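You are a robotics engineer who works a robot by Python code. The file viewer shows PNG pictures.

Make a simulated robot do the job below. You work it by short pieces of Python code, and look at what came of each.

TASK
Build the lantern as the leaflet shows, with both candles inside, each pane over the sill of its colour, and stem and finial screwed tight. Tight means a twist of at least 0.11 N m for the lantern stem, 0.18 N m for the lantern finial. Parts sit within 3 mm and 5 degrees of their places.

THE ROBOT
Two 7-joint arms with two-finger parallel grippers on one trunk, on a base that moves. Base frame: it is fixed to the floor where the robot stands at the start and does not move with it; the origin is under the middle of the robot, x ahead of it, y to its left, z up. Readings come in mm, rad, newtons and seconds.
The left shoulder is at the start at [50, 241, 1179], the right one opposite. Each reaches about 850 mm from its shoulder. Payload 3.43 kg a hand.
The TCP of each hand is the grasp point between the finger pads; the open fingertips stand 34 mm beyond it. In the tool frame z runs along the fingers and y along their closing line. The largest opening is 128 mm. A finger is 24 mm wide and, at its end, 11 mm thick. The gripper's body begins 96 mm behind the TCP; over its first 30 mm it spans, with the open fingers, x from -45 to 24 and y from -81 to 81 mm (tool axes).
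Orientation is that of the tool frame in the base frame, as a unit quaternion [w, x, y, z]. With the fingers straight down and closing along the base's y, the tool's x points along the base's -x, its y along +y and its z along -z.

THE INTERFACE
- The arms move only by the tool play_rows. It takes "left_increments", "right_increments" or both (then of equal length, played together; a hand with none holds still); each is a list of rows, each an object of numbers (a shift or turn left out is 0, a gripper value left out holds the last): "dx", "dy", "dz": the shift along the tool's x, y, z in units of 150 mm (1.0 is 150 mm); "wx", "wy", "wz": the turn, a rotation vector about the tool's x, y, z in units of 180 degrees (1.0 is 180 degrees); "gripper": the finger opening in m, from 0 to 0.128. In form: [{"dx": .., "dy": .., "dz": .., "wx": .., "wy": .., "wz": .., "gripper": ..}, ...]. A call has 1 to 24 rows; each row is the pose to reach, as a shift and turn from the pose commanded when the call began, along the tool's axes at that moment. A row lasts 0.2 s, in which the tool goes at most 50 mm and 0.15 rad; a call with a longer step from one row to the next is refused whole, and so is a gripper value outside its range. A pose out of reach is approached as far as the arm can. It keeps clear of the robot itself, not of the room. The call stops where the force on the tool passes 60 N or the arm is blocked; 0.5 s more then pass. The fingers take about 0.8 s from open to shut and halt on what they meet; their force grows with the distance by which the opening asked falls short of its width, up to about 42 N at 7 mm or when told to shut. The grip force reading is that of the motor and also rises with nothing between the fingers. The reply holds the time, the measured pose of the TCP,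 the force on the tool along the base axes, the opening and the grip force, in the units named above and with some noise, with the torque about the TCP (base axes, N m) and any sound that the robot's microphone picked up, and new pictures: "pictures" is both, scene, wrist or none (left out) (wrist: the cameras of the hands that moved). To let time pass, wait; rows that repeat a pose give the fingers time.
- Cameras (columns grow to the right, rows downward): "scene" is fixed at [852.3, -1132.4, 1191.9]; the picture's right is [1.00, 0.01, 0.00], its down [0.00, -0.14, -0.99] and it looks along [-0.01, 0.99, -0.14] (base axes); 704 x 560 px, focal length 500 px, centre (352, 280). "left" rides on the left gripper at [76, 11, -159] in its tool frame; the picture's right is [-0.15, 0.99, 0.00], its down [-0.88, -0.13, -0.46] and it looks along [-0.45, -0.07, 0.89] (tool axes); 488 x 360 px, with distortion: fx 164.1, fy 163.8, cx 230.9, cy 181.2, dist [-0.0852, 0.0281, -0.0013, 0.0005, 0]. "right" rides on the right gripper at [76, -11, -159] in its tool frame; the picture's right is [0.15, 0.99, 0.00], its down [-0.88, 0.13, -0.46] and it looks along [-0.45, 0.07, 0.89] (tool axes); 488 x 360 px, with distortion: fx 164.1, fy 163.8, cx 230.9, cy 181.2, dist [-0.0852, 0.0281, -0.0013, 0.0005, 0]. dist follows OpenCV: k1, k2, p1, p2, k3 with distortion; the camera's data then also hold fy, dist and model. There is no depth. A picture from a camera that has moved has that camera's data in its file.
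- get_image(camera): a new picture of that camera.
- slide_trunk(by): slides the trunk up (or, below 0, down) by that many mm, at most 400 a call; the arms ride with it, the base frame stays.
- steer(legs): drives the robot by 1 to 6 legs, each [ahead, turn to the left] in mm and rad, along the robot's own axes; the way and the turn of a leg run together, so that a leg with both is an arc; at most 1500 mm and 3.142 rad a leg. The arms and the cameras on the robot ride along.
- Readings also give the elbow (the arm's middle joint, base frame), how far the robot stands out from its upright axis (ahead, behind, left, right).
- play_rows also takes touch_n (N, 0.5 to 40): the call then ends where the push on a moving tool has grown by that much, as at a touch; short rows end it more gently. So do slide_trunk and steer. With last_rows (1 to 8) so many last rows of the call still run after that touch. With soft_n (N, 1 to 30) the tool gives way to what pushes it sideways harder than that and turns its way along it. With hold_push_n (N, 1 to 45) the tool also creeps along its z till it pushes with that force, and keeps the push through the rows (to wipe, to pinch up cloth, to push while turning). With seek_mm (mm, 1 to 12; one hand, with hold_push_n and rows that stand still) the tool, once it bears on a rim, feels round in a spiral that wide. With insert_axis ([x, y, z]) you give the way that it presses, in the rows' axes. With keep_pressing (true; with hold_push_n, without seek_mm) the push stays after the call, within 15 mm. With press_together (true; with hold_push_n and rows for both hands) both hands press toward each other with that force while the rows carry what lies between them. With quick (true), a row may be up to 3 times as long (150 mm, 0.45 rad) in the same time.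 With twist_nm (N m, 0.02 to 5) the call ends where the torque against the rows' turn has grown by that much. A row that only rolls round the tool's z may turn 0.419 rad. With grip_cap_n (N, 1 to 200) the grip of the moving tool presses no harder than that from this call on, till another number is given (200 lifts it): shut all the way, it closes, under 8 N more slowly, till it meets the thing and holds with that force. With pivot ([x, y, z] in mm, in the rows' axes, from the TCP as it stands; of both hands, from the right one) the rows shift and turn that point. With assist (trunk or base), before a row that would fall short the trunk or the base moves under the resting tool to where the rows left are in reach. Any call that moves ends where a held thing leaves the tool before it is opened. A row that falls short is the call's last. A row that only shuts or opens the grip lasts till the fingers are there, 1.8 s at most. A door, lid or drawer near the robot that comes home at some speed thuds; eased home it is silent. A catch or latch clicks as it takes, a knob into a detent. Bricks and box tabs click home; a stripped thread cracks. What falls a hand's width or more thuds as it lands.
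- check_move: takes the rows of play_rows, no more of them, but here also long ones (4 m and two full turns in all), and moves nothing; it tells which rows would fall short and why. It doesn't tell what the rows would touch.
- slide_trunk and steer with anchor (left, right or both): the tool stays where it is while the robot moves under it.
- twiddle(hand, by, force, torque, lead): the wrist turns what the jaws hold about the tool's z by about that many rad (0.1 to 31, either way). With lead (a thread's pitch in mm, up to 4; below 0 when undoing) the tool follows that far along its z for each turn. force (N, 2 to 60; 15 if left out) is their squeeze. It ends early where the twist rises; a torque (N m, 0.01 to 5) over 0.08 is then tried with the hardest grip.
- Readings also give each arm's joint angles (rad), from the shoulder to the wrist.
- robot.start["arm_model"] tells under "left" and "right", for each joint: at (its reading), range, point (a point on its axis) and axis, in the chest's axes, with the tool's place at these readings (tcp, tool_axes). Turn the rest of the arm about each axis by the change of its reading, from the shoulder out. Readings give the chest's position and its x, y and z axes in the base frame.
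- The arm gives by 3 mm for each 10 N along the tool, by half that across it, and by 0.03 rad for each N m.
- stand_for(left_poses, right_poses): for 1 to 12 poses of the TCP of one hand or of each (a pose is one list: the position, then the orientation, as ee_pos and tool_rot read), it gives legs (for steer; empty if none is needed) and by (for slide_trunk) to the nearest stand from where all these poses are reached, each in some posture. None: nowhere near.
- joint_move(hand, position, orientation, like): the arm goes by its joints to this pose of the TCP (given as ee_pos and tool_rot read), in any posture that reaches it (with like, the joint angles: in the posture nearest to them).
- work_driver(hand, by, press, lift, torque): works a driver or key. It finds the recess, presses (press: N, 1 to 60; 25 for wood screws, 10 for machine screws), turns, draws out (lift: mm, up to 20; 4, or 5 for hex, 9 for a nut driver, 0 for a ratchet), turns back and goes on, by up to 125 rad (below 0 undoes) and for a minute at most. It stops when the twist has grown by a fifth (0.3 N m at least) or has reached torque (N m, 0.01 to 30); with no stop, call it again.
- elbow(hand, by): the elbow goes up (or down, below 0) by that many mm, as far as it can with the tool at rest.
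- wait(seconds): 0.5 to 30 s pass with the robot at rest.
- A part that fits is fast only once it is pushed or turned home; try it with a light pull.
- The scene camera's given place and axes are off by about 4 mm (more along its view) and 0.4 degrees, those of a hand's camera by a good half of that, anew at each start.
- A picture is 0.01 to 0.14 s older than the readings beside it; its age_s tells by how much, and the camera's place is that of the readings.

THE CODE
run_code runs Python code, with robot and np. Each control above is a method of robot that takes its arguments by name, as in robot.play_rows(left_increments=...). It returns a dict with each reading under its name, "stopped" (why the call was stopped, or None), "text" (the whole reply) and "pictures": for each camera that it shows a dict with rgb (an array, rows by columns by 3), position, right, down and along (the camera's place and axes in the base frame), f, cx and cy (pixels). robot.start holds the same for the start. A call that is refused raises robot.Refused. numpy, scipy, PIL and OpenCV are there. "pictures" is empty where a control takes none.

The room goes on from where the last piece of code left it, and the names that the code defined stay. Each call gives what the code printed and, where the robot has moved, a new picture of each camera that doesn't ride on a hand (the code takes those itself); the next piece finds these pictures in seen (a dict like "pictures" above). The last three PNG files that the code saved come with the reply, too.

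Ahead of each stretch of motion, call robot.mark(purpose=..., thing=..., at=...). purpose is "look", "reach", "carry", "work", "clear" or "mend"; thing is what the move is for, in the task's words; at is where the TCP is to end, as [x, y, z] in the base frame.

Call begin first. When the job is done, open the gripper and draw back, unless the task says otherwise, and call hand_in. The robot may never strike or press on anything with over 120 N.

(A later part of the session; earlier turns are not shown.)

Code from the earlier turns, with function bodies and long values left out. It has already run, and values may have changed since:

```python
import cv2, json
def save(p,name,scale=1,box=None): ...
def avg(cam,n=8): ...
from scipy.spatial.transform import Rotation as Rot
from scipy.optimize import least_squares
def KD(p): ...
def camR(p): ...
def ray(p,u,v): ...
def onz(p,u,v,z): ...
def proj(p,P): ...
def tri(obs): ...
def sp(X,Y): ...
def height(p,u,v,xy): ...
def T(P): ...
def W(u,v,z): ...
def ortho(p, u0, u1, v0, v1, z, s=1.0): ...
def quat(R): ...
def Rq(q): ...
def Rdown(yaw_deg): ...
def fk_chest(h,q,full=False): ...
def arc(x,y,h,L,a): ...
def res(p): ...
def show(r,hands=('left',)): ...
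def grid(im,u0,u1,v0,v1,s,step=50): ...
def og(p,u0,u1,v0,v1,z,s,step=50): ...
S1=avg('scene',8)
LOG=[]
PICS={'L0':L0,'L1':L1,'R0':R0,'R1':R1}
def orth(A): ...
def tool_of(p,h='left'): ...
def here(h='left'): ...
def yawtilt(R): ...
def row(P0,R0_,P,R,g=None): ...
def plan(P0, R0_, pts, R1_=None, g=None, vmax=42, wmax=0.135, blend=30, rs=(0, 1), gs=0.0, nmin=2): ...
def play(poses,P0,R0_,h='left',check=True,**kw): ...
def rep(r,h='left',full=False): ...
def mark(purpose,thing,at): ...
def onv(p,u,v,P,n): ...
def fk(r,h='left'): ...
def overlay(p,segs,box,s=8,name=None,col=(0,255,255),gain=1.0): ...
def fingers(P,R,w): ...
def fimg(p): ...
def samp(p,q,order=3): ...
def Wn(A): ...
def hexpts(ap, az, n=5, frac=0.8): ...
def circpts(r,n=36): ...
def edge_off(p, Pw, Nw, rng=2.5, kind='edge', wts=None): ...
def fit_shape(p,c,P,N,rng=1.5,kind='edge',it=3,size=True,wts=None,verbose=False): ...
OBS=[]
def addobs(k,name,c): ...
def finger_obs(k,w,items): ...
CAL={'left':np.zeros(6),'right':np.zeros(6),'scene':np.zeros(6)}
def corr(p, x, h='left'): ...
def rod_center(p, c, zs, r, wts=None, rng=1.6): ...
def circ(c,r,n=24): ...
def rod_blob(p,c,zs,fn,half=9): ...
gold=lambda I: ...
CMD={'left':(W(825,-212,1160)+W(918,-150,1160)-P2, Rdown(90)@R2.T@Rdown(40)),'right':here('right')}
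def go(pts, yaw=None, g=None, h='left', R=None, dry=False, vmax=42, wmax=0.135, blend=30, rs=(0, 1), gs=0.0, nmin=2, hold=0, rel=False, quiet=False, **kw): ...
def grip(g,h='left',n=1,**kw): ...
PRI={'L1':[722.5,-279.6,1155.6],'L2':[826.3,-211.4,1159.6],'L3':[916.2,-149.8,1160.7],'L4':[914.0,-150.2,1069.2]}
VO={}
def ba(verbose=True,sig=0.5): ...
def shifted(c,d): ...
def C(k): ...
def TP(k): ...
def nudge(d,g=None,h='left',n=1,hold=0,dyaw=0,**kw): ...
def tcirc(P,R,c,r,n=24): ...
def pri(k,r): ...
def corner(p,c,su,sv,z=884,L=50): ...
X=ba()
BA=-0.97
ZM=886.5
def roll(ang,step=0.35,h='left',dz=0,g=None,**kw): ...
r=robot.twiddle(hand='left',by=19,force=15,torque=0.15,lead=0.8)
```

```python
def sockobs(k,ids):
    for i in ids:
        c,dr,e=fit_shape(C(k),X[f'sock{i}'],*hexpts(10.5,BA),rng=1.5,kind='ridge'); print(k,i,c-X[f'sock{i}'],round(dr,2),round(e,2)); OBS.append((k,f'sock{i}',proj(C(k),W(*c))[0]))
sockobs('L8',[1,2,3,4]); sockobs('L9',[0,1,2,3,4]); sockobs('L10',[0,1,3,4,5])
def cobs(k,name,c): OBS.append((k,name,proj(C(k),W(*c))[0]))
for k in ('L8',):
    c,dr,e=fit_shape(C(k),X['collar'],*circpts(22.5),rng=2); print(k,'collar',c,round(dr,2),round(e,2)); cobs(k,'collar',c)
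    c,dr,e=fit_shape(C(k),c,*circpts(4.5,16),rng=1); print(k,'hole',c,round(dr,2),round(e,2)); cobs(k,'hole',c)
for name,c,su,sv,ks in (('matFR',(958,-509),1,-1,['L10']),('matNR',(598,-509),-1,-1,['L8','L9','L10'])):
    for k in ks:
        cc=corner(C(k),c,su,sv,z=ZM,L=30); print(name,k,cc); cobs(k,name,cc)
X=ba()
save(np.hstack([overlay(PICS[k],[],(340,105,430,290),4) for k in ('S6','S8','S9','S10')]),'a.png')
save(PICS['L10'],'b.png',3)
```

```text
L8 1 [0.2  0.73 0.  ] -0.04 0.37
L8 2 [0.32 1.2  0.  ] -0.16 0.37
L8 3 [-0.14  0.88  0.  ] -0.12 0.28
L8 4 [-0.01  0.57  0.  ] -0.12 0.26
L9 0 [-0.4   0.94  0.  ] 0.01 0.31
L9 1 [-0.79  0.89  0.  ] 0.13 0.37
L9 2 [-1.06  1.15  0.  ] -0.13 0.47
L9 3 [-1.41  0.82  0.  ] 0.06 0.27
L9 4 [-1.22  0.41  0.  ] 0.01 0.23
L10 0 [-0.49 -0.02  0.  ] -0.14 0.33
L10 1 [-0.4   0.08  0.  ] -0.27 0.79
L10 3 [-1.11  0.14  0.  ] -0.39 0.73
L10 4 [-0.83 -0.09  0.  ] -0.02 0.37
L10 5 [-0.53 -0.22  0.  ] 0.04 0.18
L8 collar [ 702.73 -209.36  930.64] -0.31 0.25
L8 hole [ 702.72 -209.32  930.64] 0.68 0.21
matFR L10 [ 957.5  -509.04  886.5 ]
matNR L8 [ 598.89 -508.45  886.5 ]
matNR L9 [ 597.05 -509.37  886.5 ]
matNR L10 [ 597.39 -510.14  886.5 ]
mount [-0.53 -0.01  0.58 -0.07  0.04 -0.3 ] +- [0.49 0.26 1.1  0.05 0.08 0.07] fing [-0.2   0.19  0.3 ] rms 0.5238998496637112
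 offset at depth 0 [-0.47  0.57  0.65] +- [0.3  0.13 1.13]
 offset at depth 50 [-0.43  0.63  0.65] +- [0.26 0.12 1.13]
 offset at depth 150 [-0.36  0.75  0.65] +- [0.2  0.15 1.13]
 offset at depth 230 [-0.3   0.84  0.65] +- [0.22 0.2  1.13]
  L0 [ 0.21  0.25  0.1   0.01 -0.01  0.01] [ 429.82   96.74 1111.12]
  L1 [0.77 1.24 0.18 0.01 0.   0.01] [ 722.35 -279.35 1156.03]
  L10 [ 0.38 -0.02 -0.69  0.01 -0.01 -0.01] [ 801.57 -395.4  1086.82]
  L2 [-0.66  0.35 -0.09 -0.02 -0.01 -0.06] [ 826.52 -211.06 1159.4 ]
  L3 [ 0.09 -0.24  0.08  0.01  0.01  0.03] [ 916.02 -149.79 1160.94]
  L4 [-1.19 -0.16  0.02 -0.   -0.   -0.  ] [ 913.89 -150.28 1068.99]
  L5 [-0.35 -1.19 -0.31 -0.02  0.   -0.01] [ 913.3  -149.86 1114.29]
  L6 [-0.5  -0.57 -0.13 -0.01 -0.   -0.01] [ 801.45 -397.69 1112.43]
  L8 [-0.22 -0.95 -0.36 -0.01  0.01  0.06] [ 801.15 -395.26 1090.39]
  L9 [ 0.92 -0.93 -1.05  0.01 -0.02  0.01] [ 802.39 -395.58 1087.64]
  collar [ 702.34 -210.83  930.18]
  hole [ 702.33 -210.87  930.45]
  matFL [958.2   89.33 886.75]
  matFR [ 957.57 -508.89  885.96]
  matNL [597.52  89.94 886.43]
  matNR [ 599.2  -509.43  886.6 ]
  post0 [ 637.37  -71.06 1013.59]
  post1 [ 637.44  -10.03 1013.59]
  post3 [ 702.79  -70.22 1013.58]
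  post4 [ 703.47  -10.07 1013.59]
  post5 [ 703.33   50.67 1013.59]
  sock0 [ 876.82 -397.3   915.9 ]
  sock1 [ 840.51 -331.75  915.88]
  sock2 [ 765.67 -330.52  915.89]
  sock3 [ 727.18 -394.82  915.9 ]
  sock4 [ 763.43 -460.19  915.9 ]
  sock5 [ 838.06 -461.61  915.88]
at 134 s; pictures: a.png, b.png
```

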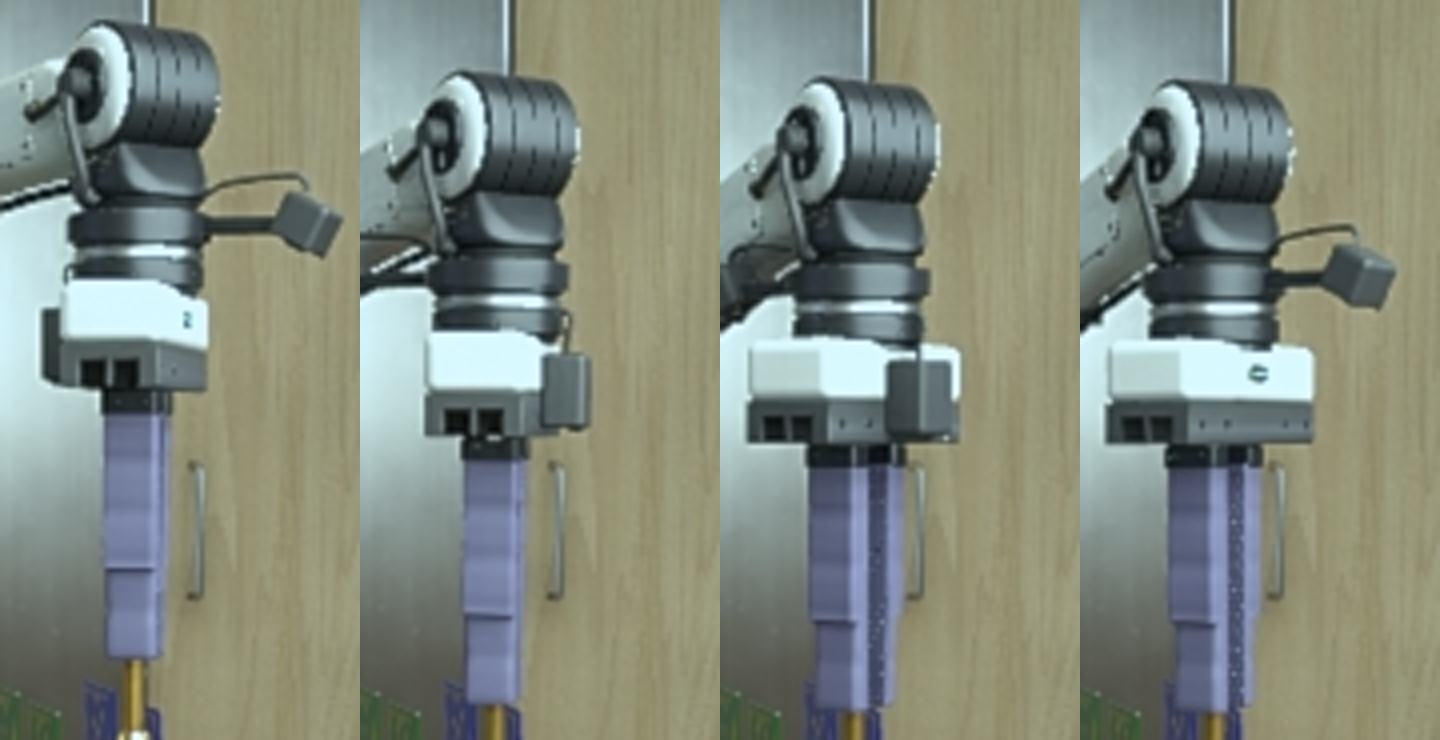

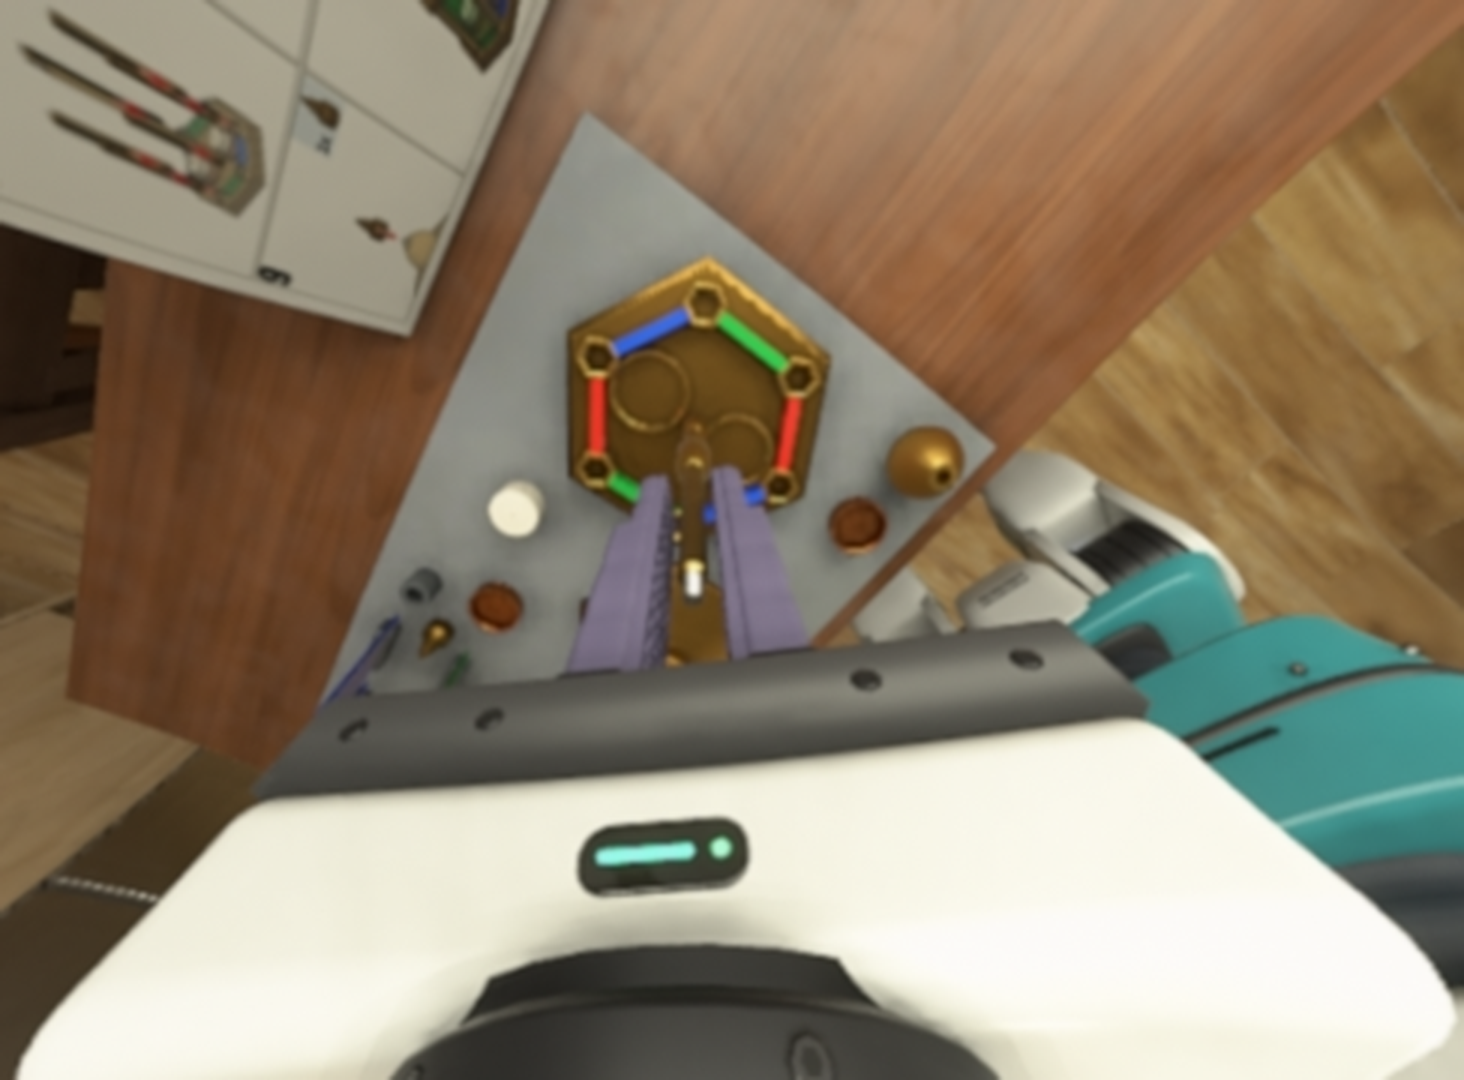

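```python
BC=np.mean([X[f'sock{i}'][:2] for i in range(6)],0); ZS=916.0; ZM=886.3; print(BC)
SP=[((597.8,90,ZM),sp(38,506)),((598.5,-509.3,ZM),sp(220,945)),((957.6,-509,ZM),sp(1350,828)),
 (X['sock4'],(315+49.5,325+33.0)),(X['sock5'],(315+88.3,325+30.5)),(X['sock3'],(315+20.7,325+26.2)),(X['sock1'],(315+65.5,325+13.6))]
P,R=TP('L3'); SP+=[(T(P+R@np.array([12,22.1,34])),(350+264/9,150+794/9)),(T(P+R@np.array([12,-22.1,34])),(350+413/9,150+790/9))]
def res(x):
    c=corr(S1,x,'scene'); return np.r_[x[:3]/4,x[3:]/0.4,np.ravel([(proj(c,W(*a))[0]-np.array(b)+0.5)/0.4 for a,b in SP])]
s=least_squares(res,np.zeros(6)); print(s.x,s.fun[6:]*0.4); CAL['scene']=s.x; PICS['S1']=S1
def cyl(c,r,z0,z1): return [circ((*c,z0),r,32),circ((*c,z1),r,32)]
def crop_at(k,c,segs,hw=18,s=10,gain=1.2,hh=None):
    p=C(k); q=np.round(proj(p,W(*c))[0]).astype(int); hh=hh or hw
    H_,W_=p['rgb'].shape[:2]; x0=int(np.clip(q[0]-hw,0,W_-2*hw)); y0=int(np.clip(q[1]-hh,0,H_-2*hh))
    im=overlay(p,segs,(x0,y0,x0+2*hw,y0+2*hh),s,gain=gain); cv2.putText(im,k,(4,16),0,0.55,(255,255,255),1); return im
cupA=(852.3,-166.3); canA=(874.8,-263.5); cupB=(645,-401); canB=(822,-6)
rows=[np.hstack([crop_at(k,(*cupA,893),cyl(cupA,21.5,ZM,ZM+14),hw=19) for k in ('S1','L4','L8','L9')]),
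np.hstack([crop_at(k,(*canA,897),cyl(canA,18.8,ZM,ZM+20),hw=19) for k in ('L4','L8','L9','L10')]),
np.hstack([crop_at(k,(*cupB,893),cyl(cupB,21.5,ZM,ZM+14),hw=19) for k in ('L1','L8','L9','L10')])]
save(np.vstack(rows),'a.png')
save(np.hstack([crop_at(k,(*canB,897),cyl(canB,18.8,ZM,ZM+20),hw=19) for k in ('S1','L1','L4','L6')]),'b.png')
```

```text
[ 801.95 -396.03]
[-0.48  0.77 -1.16  0.09  0.08  0.04] [-0.23  0.25 -0.44 -0.78 -0.27 -0.29  0.3   0.87 -1.22  0.38  1.79 -0.05  0.35  0.75 -0.24 -0.6  -0.02 -0.51]
at 134 s; pictures: a.png, b.png
```

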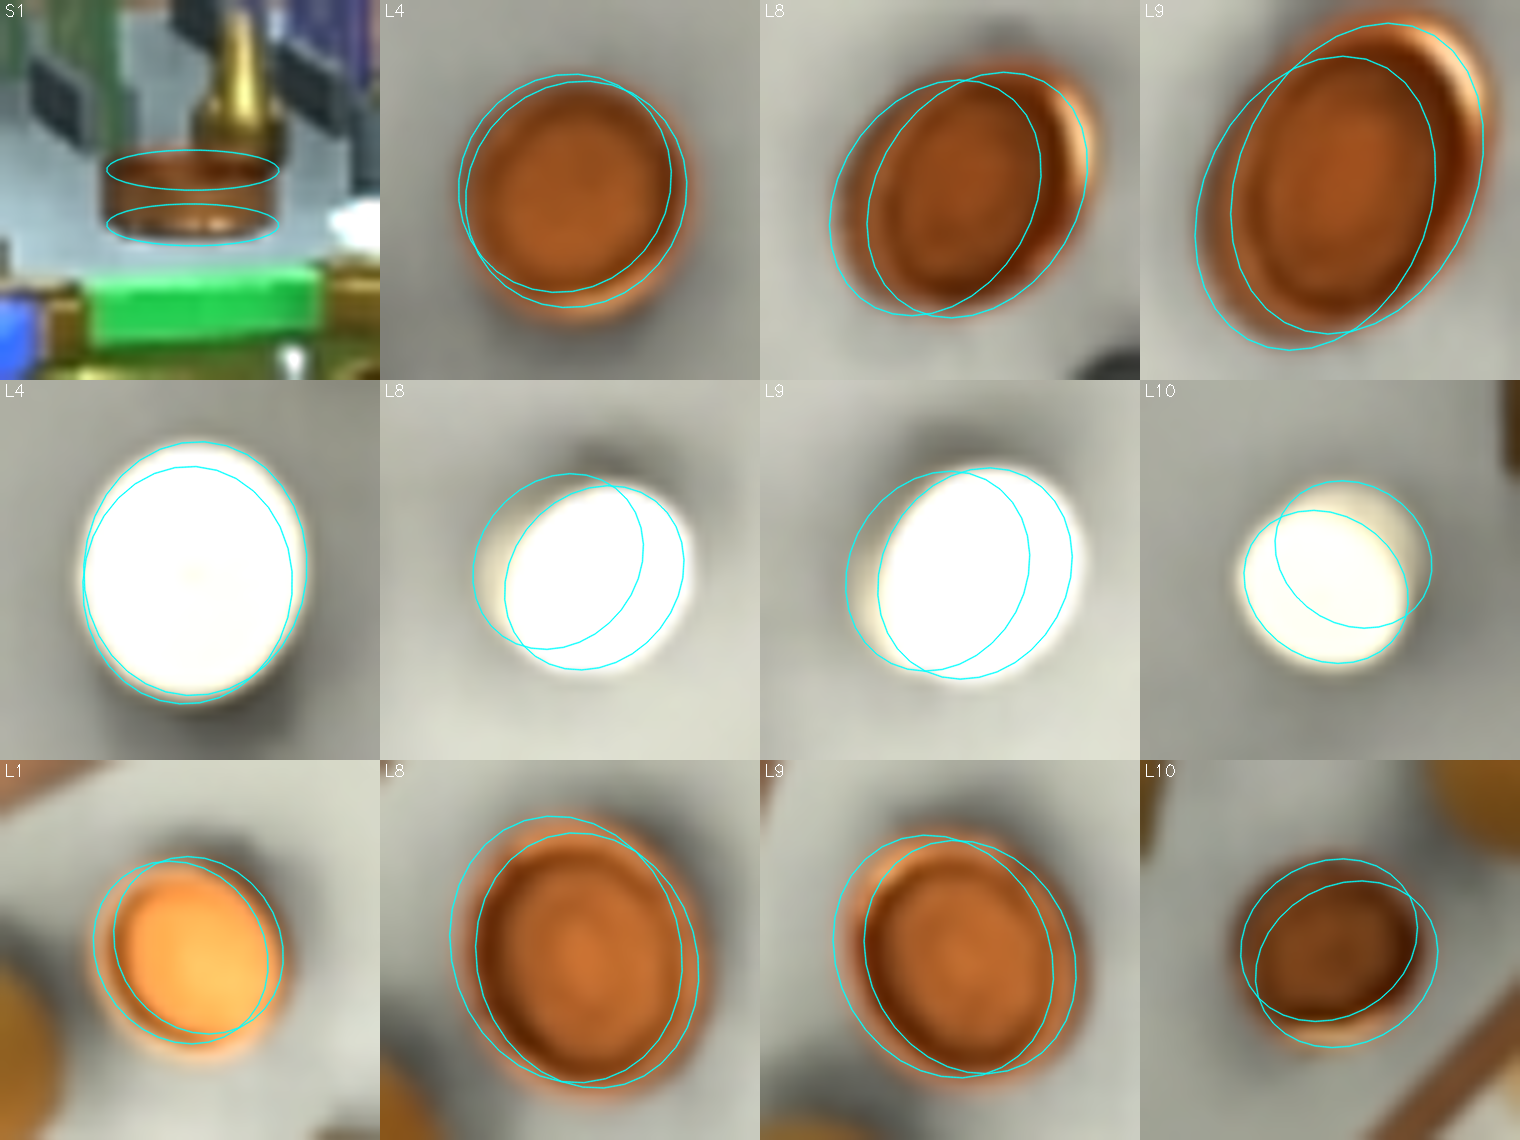

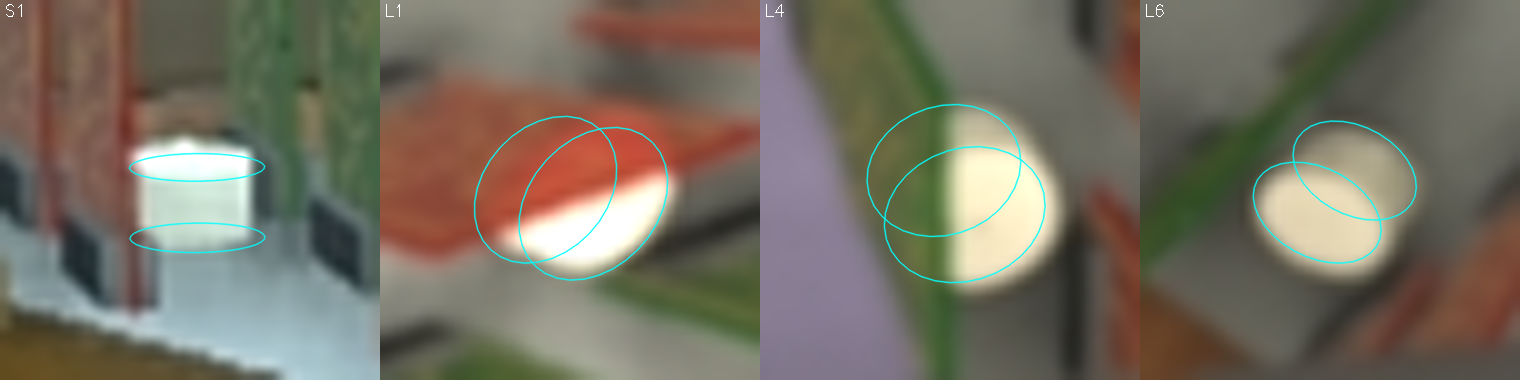

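```python
def support(p,Pts,dirs): q=proj(p,Pts); j=(q@dirs.T).argmax(0); return q[j]
def edge_img(p,q,n,rng,wts=None,lin=False):
    t=np.arange(-rng-0.5,rng+0.5001,0.05); I=samp(p,q[:,None,:]+t[None,:,None]*n[:,None,:])
    D=I[:,20:]-I[:,:-20]; G=np.linalg.norm(D,axis=2) if wts is None else D@np.array(wts,float); tt=t[10:-10]
    j=G.argmax(1); ok=(j>0)&(j<G.shape[1]-1); return q+tt[j][:,None]*n,G.max(1)*ok
def fit_sil(views,model,x0,wts=None,rng=2,masks={},gmin=8,prior=None,it=3):
    a=np.arange(32)*np.pi/16; dirs=np.c_[np.cos(a),np.sin(a)]; x=np.array(x0,float); cams={k:C(k) for k in views}
    for i in range(it):
        M={}
        for k in views:
            q,g=edge_img(cams[k],support(cams[k],model(x),dirs),dirs,rng if i==0 else 1.3,wts); ok=g>gmin
            if k in masks: lo,hi=masks[k]; ok&=((np.degrees(a)-lo)%360)<=((hi-lo)%360)
            M[k]=(q[ok],dirs[ok])
        def res(x):
            r=[((support(cams[k],model(x),d)-q)*d).sum(1)/0.25 for k,(q,d) in M.items()]
            if prior is not None: r.append((x-np.array(x0))/np.array(prior))
            return np.concatenate(r)
        s=least_squares(res,x,loss='soft_l1',diff_step=1e-5); x=s.x
    return x,round(float(np.sqrt(np.mean(s.fun**2))*0.25),2)
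cylm=lambda x:np.vstack([circ((x[0],x[1],ZM),x[2],72),circ((x[0],x[1],ZM+x[3]),x[2],72)])
print('cupA',fit_sil(['L2','L3','L4','L5','L6','L8','L9','L10'],cylm,[852,-165,22.5,14],wts=[-0.6,0,1]))
print('cupB',fit_sil(['L1','L6','L8','L9','L10'],cylm,[644,-400,22.5,14],wts=[-0.6,0,1]))
print('canA',fit_sil(['L1','L2','L3','L4','L5','L6','L8','L9','L10'],cylm,[874,-263,18.8,24],wts=[-1,-1,-1]))
print('canB',fit_sil(['L1','L4','L6','S1'],cylm,[820,-5,18.5,25],wts=[-1,-1,-1],masks={'L1':(0,120),'L4':(290,70),'L6':(330,200),'S1':(240,120)},prior=[5,5,0.2,2]))
for k in ('L2','L6','L8','L9','L10'):
    for sg in (1,-1):
        c0=[BC[0]+sg*36,BC[1]-sg*0.6,909]; c,dr,e=fit_shape(C(k),c0,*circpts(25),rng=1.5,kind='ridge'); print(k,sg,c[:2]-BC,round(25+dr,2),round(e,2))
save(np.hstack([og(C('L1'),760,945,-110,85,1007,3.9,20),og(C('L4'),760,945,-110,85,1007,3.9,20)]),'a.png')
```

```text
cupA (array([ 851.74, -164.83,   21.39,   15.98]), 0.41)
cupB (array([ 647.35, -399.74,   21.53,   14.25]), 0.33)
canA (array([ 875.16, -263.24,   17.98,   24.05]), 0.29)
canB (array([818.83,  -5.14,  17.99,  22.57]), 0.23)
L2 1 [35.9  -0.57] 25.53 0.26
L2 -1 [-36.02   0.92] 25.33 0.22
L6 1 [35.56 -0.56] 24.83 0.33
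L6 -1 [-35.29   2.25] 25.84 0.98
L8 1 [35.79  0.57] 24.84 0.63
L8 -1 [-35.94   1.12] 25.43 0.2
L9 1 [36.12 -0.2 ] 25.45 0.37
L9 -1 [-35.89   0.91] 25.4 0.19
L10 1 [35.56 -0.45] 24.72 0.4
L10 -1 [-36.07  -0.21] 24.04 0.61
at 134 s; pictures: a.png
```

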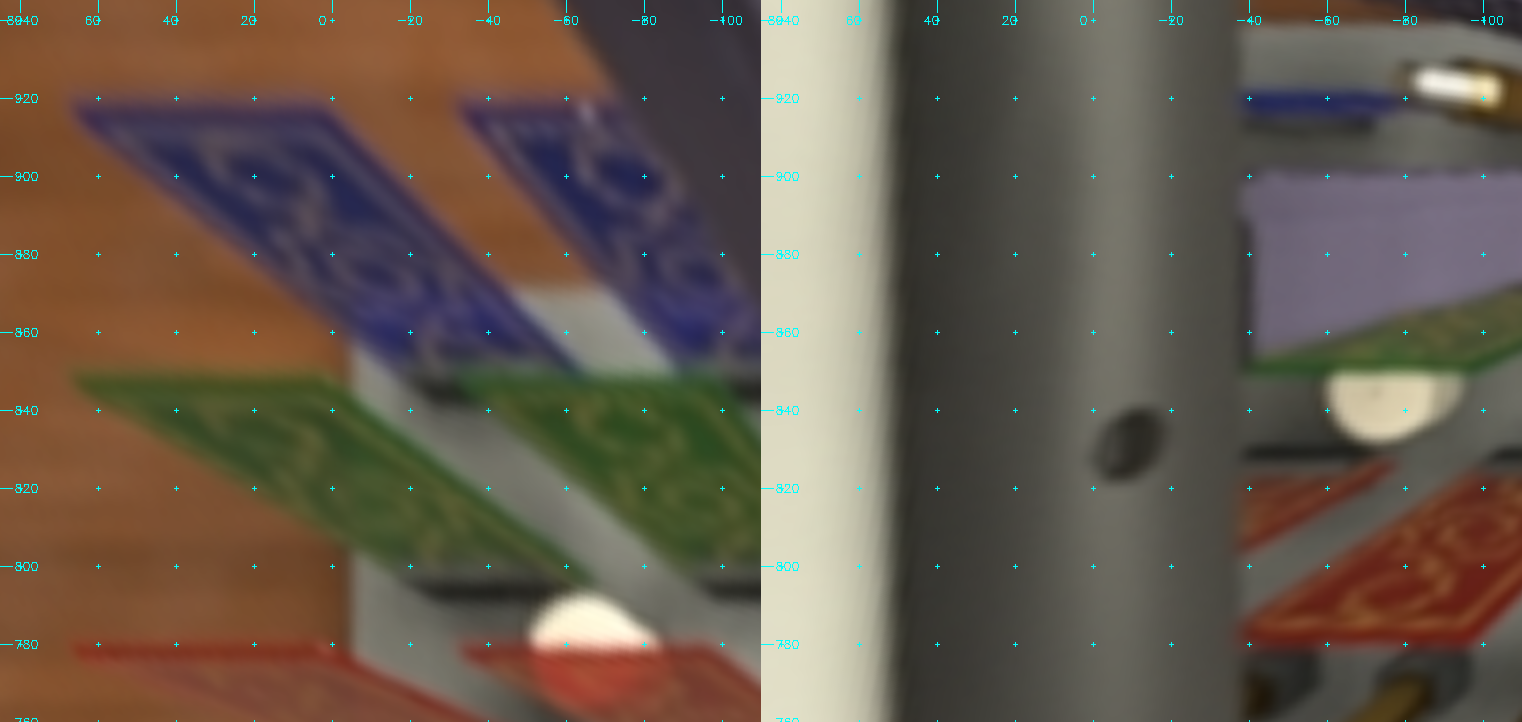

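```python
def Rt(yaw,al): return Rdown(yaw)@Rot.from_euler('y',-al,degrees=True).as_matrix()
def cylpts(c,r,z0,z1,dz=4):
    a=np.arange(12)*np.pi/6; return np.array([(c[0]+r*np.cos(t),c[1]+r*np.sin(t),z) for z in np.r_[np.arange(z0,z1,dz),z1] for t in a])
def plate(a,b,z0,z1): return np.array([(*(np.array(a)+(np.array(b)-a)*s_),z) for s_ in np.linspace(0,1,18) for z in np.r_[np.arange(z0,z1,5),z1]])
def sock(i): a=np.radians(BA+60*i); return BC+75*np.array([np.cos(a),np.sin(a)])
ZF=906.0
OB={'stem':np.vstack([cylpts(BC,4,ZF,1130),cylpts(BC,8,975,1016),cylpts(BC,6,ZF,940)]),
 'finial':np.vstack([cylpts((884,-110),13,ZM,ZM+18),cylpts((884,-110),6,ZM+18,ZM+46)]),'holder':cylpts((914,-150),11,ZM,ZM+22),
 'canA':cylpts((875,-263),18,ZM,ZM+24),'canB':cylpts((819,-5),18,ZM,ZM+24),'dome':cylpts((641,-466),27,ZM,ZM+50),
 'roof':np.vstack([cylpts((702,-211),23,ZM,931),cylpts((702,-211),85,ZM,897),cylpts((702,-211),55,ZM,908)])}
PH={0:(638,-73),1:(638,-13),2:(638,47),3:(703,-73),4:(703,-13),5:(703,47)}
for i,c in PH.items(): OB[f'post{i}']=cylpts(c,9,ZM,1017)
PN={'r0':(783,-64.5),'r1':(783,35.5),'g0':(852,-64.5),'g1':(852,35.5),'b0':(921,-64.5),'b1':(921,35.5)}
for k,c in PN.items(): OB[k]=np.vstack([plate((c[0]+d,c[1]-33),(c[0]+d,c[1]+33),ZM,1006) for d in (-1.5,1.5)])
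sl=[]
for i in range(6):
    a,b=sock(i),sock(i+1); n=(a+b)/2-BC; n/=np.linalg.norm(n)
    sl+=[plate(a+n*d,b+n*d,ZF,ZS) for d in (-4.8,0,4.8)]+[cylpts(a,13,ZF,ZS)]
OB['sills']=np.vstack(sl)
def boxes(w):
    B={'body':([-24,-81,-150],[24,81,-96]),'conn':([-45,-14,-140],[-24,14,-96]),'wrist':([-35,-35,-200],[35,35,-150]),'wrist2':([-46,-46,-272],[46,46,-200]),'cam':([30,-8,-195],[102,30,-150])}
    for s_ in (1,-1):
        for nm,t,z0,z1 in (('tip',11,-11,34),('fing',19,-96,-11)):
            ys=sorted([s_*w/2,s_*(w/2+t)]); B[nm+str(s_)]=([-12,ys[0],z0],[12,ys[1],z1])
    return B
def clear(poses,w,skip=(),extra=None,thr=15):
    best={}
    B=boxes(w); 
    if extra: B.update(extra)
    for j,(P,R,*_) in enumerate(poses):
        for nm,pts in OB.items():
            if nm in skip: continue
            Q=(Wn(pts)-P)@R
            for bn,(lo,hi) in B.items():
                D=np.maximum(np.array(lo)-Q,Q-np.array(hi)); d=(np.linalg.norm(np.maximum(D,0),axis=1)+np.minimum(D.max(1),0)).min()
                if d<best.get(nm,(thr,))[0]: best[nm]=(round(float(d),1),bn,j)
    return best
def dense(P0,R0_,ps,n=4):
    out=[]; a=(P0,R0_)
    for b in ps:
        rv=Rot.from_matrix(b[1]@a[1].T).as_rotvec()
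        for t in np.arange(1,n+1)/n: out.append((a[0]+(b[0]-a[0])*t,Rot.from_rotvec(rv*t).as_matrix()@a[1]))
        a=b
    return out
def sim(pts,R,w,start=None,skip=(),extra=None,reach=True,**kw):
    P0,R0_=start or CMD['left']; ps=plan(P0,R0_,pts,R,**kw)
    txt=''
    if reach:
        Pc,Rc=CMD['left']; txt=robot.check_move(left_increments=[row(Pc,Rc,*q) for q in ps[-24:]])['text']
    print(len(ps),'rows',txt,clear(dense(P0,R0_,ps),w,skip,extra)); return ps[-1][:2]
def tcp_for(A,R,a): return T(W(*A)-R@np.array(a,float))
cupA=(851.8,-164.8); cupB=(647.3,-399.8); canA=(875.2,-263.2); canB=(818.8,-5.1)
ringF=BC+36*np.array([np.cos(np.radians(BA)),np.sin(np.radians(BA))]); ringN=2*BC-ringF
RA=Rt(135,13); gA=tcp_for((*cupA,ZM+7.5),RA,(3,0,34)); print(gA)
e=sim([(783,-376,1090),(815,-290,1075),gA+[0,0,70],gA+[0,0,25]],RA,17,rs=(0.15,0.8))
e=sim([gA],RA,56,start=e)
RF=Rt(179,13); pF=tcp_for((*ringF,ZF+7.5),RF,(3,0,34)); print(pF)
e=sim([gA+[0,0,45],(pF[0]+14,-330,pF[2]+25),pF+[0,0,22],pF],RF,44,start=e,rs=(0.1,0.6),blend=15)
print(clear([e],51))
```

```text
[ 855.14 -168.14  927.6 ]
10 rows every row is in reach {'stem': (2.3, 'tip1', 4)}
2 rows every row is in reach {'finial': (10.0, 'tip-1', 7), 'holder': (14.9, 'tip-1', 7)}
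[ 842.67 -396.72  947.3 ]
14 rows every row is in reach {'sills': (4.0, 'tip1', 55), 'stem': (14.5, 'conn', 53)}
{'stem': (14.5, 'conn', 0), 'sills': (2.9, 'tip-1', 0)}
at 134 s; pictures: scene
```

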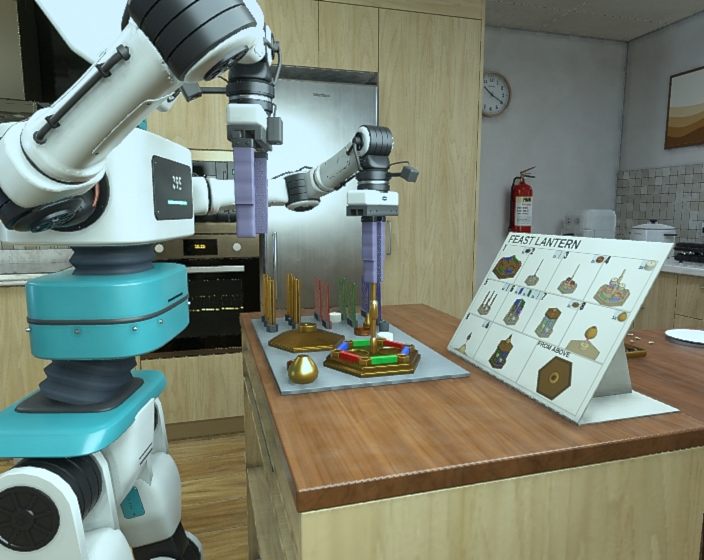

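```python
CMD['left']=(W(801.8,-395.8,1087.2),Rdown(132.8))
def snap(k,r,n=5):
    PICS[k]=avg('left',n); a=pri(k,r); VO[k]=np.r_[PRI[k]-T(tool_of(PICS[k])[0]),0,0,0]; return PRI[k]
path=[(772,-364,1090),(815,-280,1075),gA+[0,0,70],gA+[0,0,25]]
sim(path,RA,17,rs=(0.2,0.8),blend=18)
mark('reach','candle cup',gA)
r=go(path,R=RA,g=56,rs=(0.2,0.8),blend=18,vmax=36)
print(snap('L11',r),yawtilt(RA))
k='L11'; P,R=TP(k)
print(fit_sil([k],cylm,[*cupA,21.5,15],wts=[-0.6,0,1],prior=[5,5,1,0.3],masks={k:(150,30)}))
overlay(C(k),fingers(P,R,56)+cyl(cupA,22,ZM,ZM+14.5),(160,100,300,220),8,'a.png')
```

```text
11 rows every row is in reach {'stem': (4.6, 'fing1', 4)}
t=136.6 stop=None cam-TCP=[ 858.29 -170.58  950.5 ] read=[ 858.36 -169.11  950.1 ] yaw=134.65 tilt=[-8.55  8.65] F=[0.31 0.33 0.1 ] M=[ 0.01 -0.    0.01] w=56.0 gf=0.1 q=[1.484, 0.869, -1.576, 1.398, -1.618, 1.705, -0.021] chestz=1223.4
   ["left joints allow a turn about the tool's z of: [2.967, -2.967]"]
   cmd [ 855.14 -168.14  952.6 ] 135.0 [-9.11  9.11]
[ 858.56 -169.81  950.3 ] (np.float64(135.0), array([-9.11,  9.11]))
(array([ 851.8, -164.8,   21.5,   15. ]), 0.0)
at 137 s; pictures: scene, a.png
```

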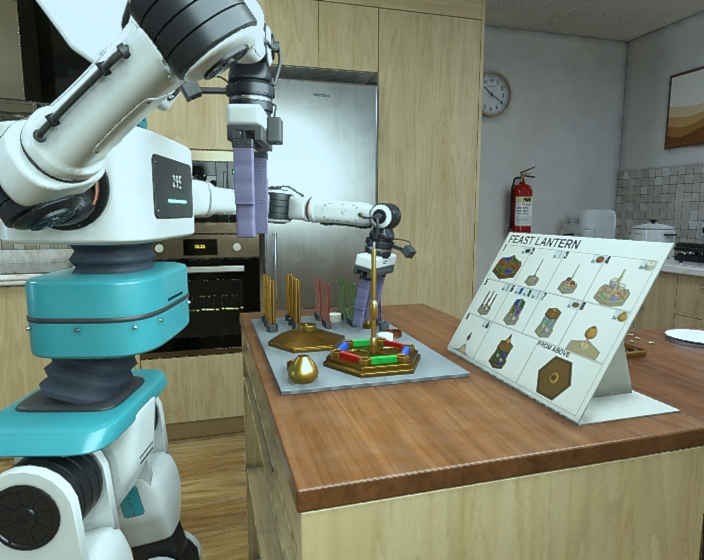

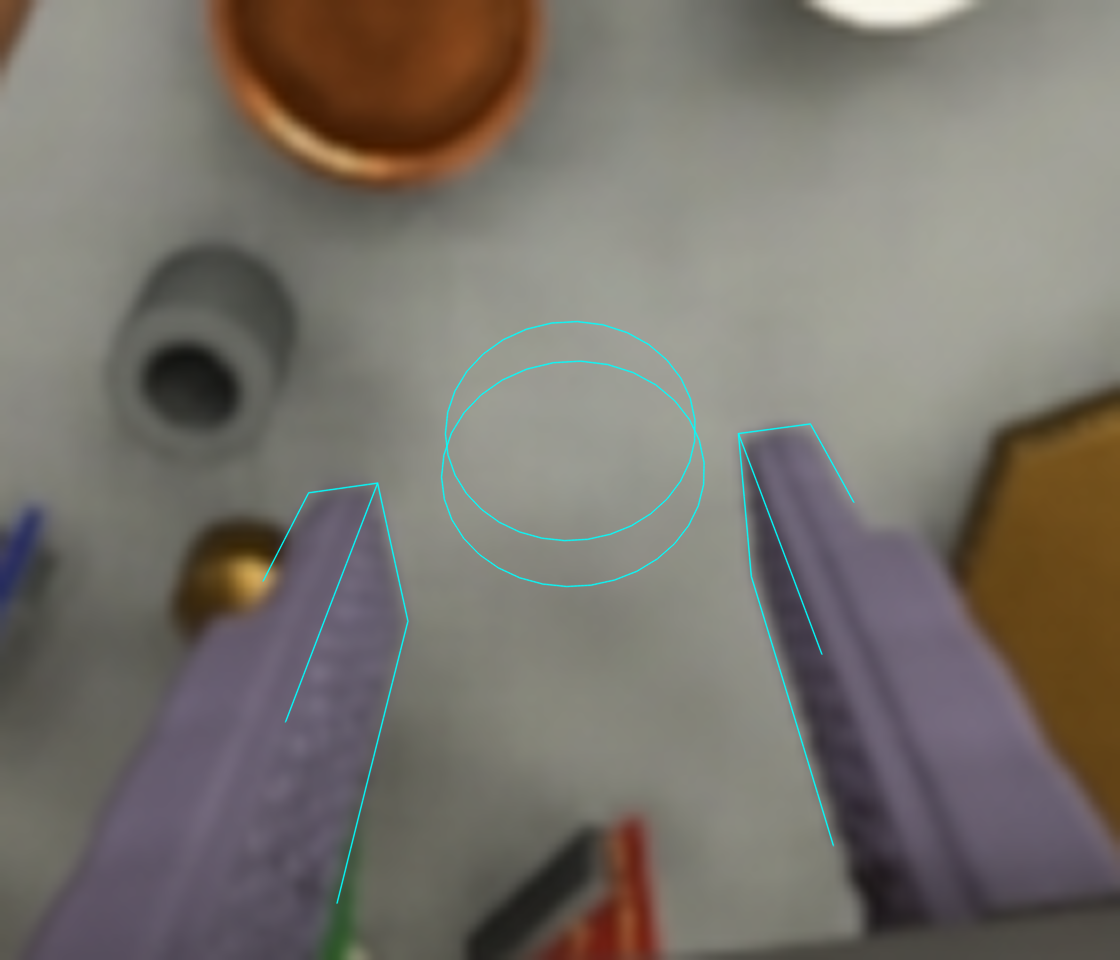

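```python
print(LOG[-1]['text'])
PICS['S11']=avg('scene',6)
save(PICS['L11'],'a.png',3)
save(np.vstack([overlay(PICS[k],[],(250,270,480,400),6) for k in ('S10','S11')]),'b.png')
save(og(C('L11'),700,1000,-420,-20,ZM,3.5),'c.png')
```

```text
t: 136.6
left_ee_pos: [870.6, 86.2, 950.1]
left_tool_rot: [-0.027, 0.964, -0.244, -0.104]
left_wrist_force: [0.2, 0.4, 0.1]
left_ft_torque: [0.01, 0.0, 0.01]
left_grip_width: 56.0
left_gripper_force: 0.1
left_joint angles: [1.484, 0.869, -1.576, 1.398, -1.618, 1.705, -0.021]
left_elbow: [640.8, 180.4, 1206.0]
right_ee_pos: [693.3, -378.4, 1190.1]
right_tool_rot: [0.0, -0.027, 1.0, 0.0]
right_wrist_force: [0.1, 0.2, 0.8]
right_ft_torque: [-0.02, 0.01, 0.0]
right_grip_width: 128.0
right_gripper_force: 0.0
right_joint angles: [2.065, 0.564, -1.349, 2.077, 2.183, -1.763, 1.623]
right_elbow: [711.2, -672.0, 1357.2]
left joints allow a turn about the tool's z of: [2.967, -2.967]
trunk travel left (down, up): [-394.0, 7.0]
robot x, y, heading: [399.6, -292.9, 0.056]
stands out: [603.0, 280.0, 526.0, 453.0]
chest position: [400.0, -296.7, 1223.4]
chest axes: [[0.9986, 0.0526, -0.0001], [-0.0526, 0.9986, -0.0001], [0.0001, 0.0001, 1.0]]
stops so far: 1
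at 137 s; pictures: a.png, b.png, c.png
```

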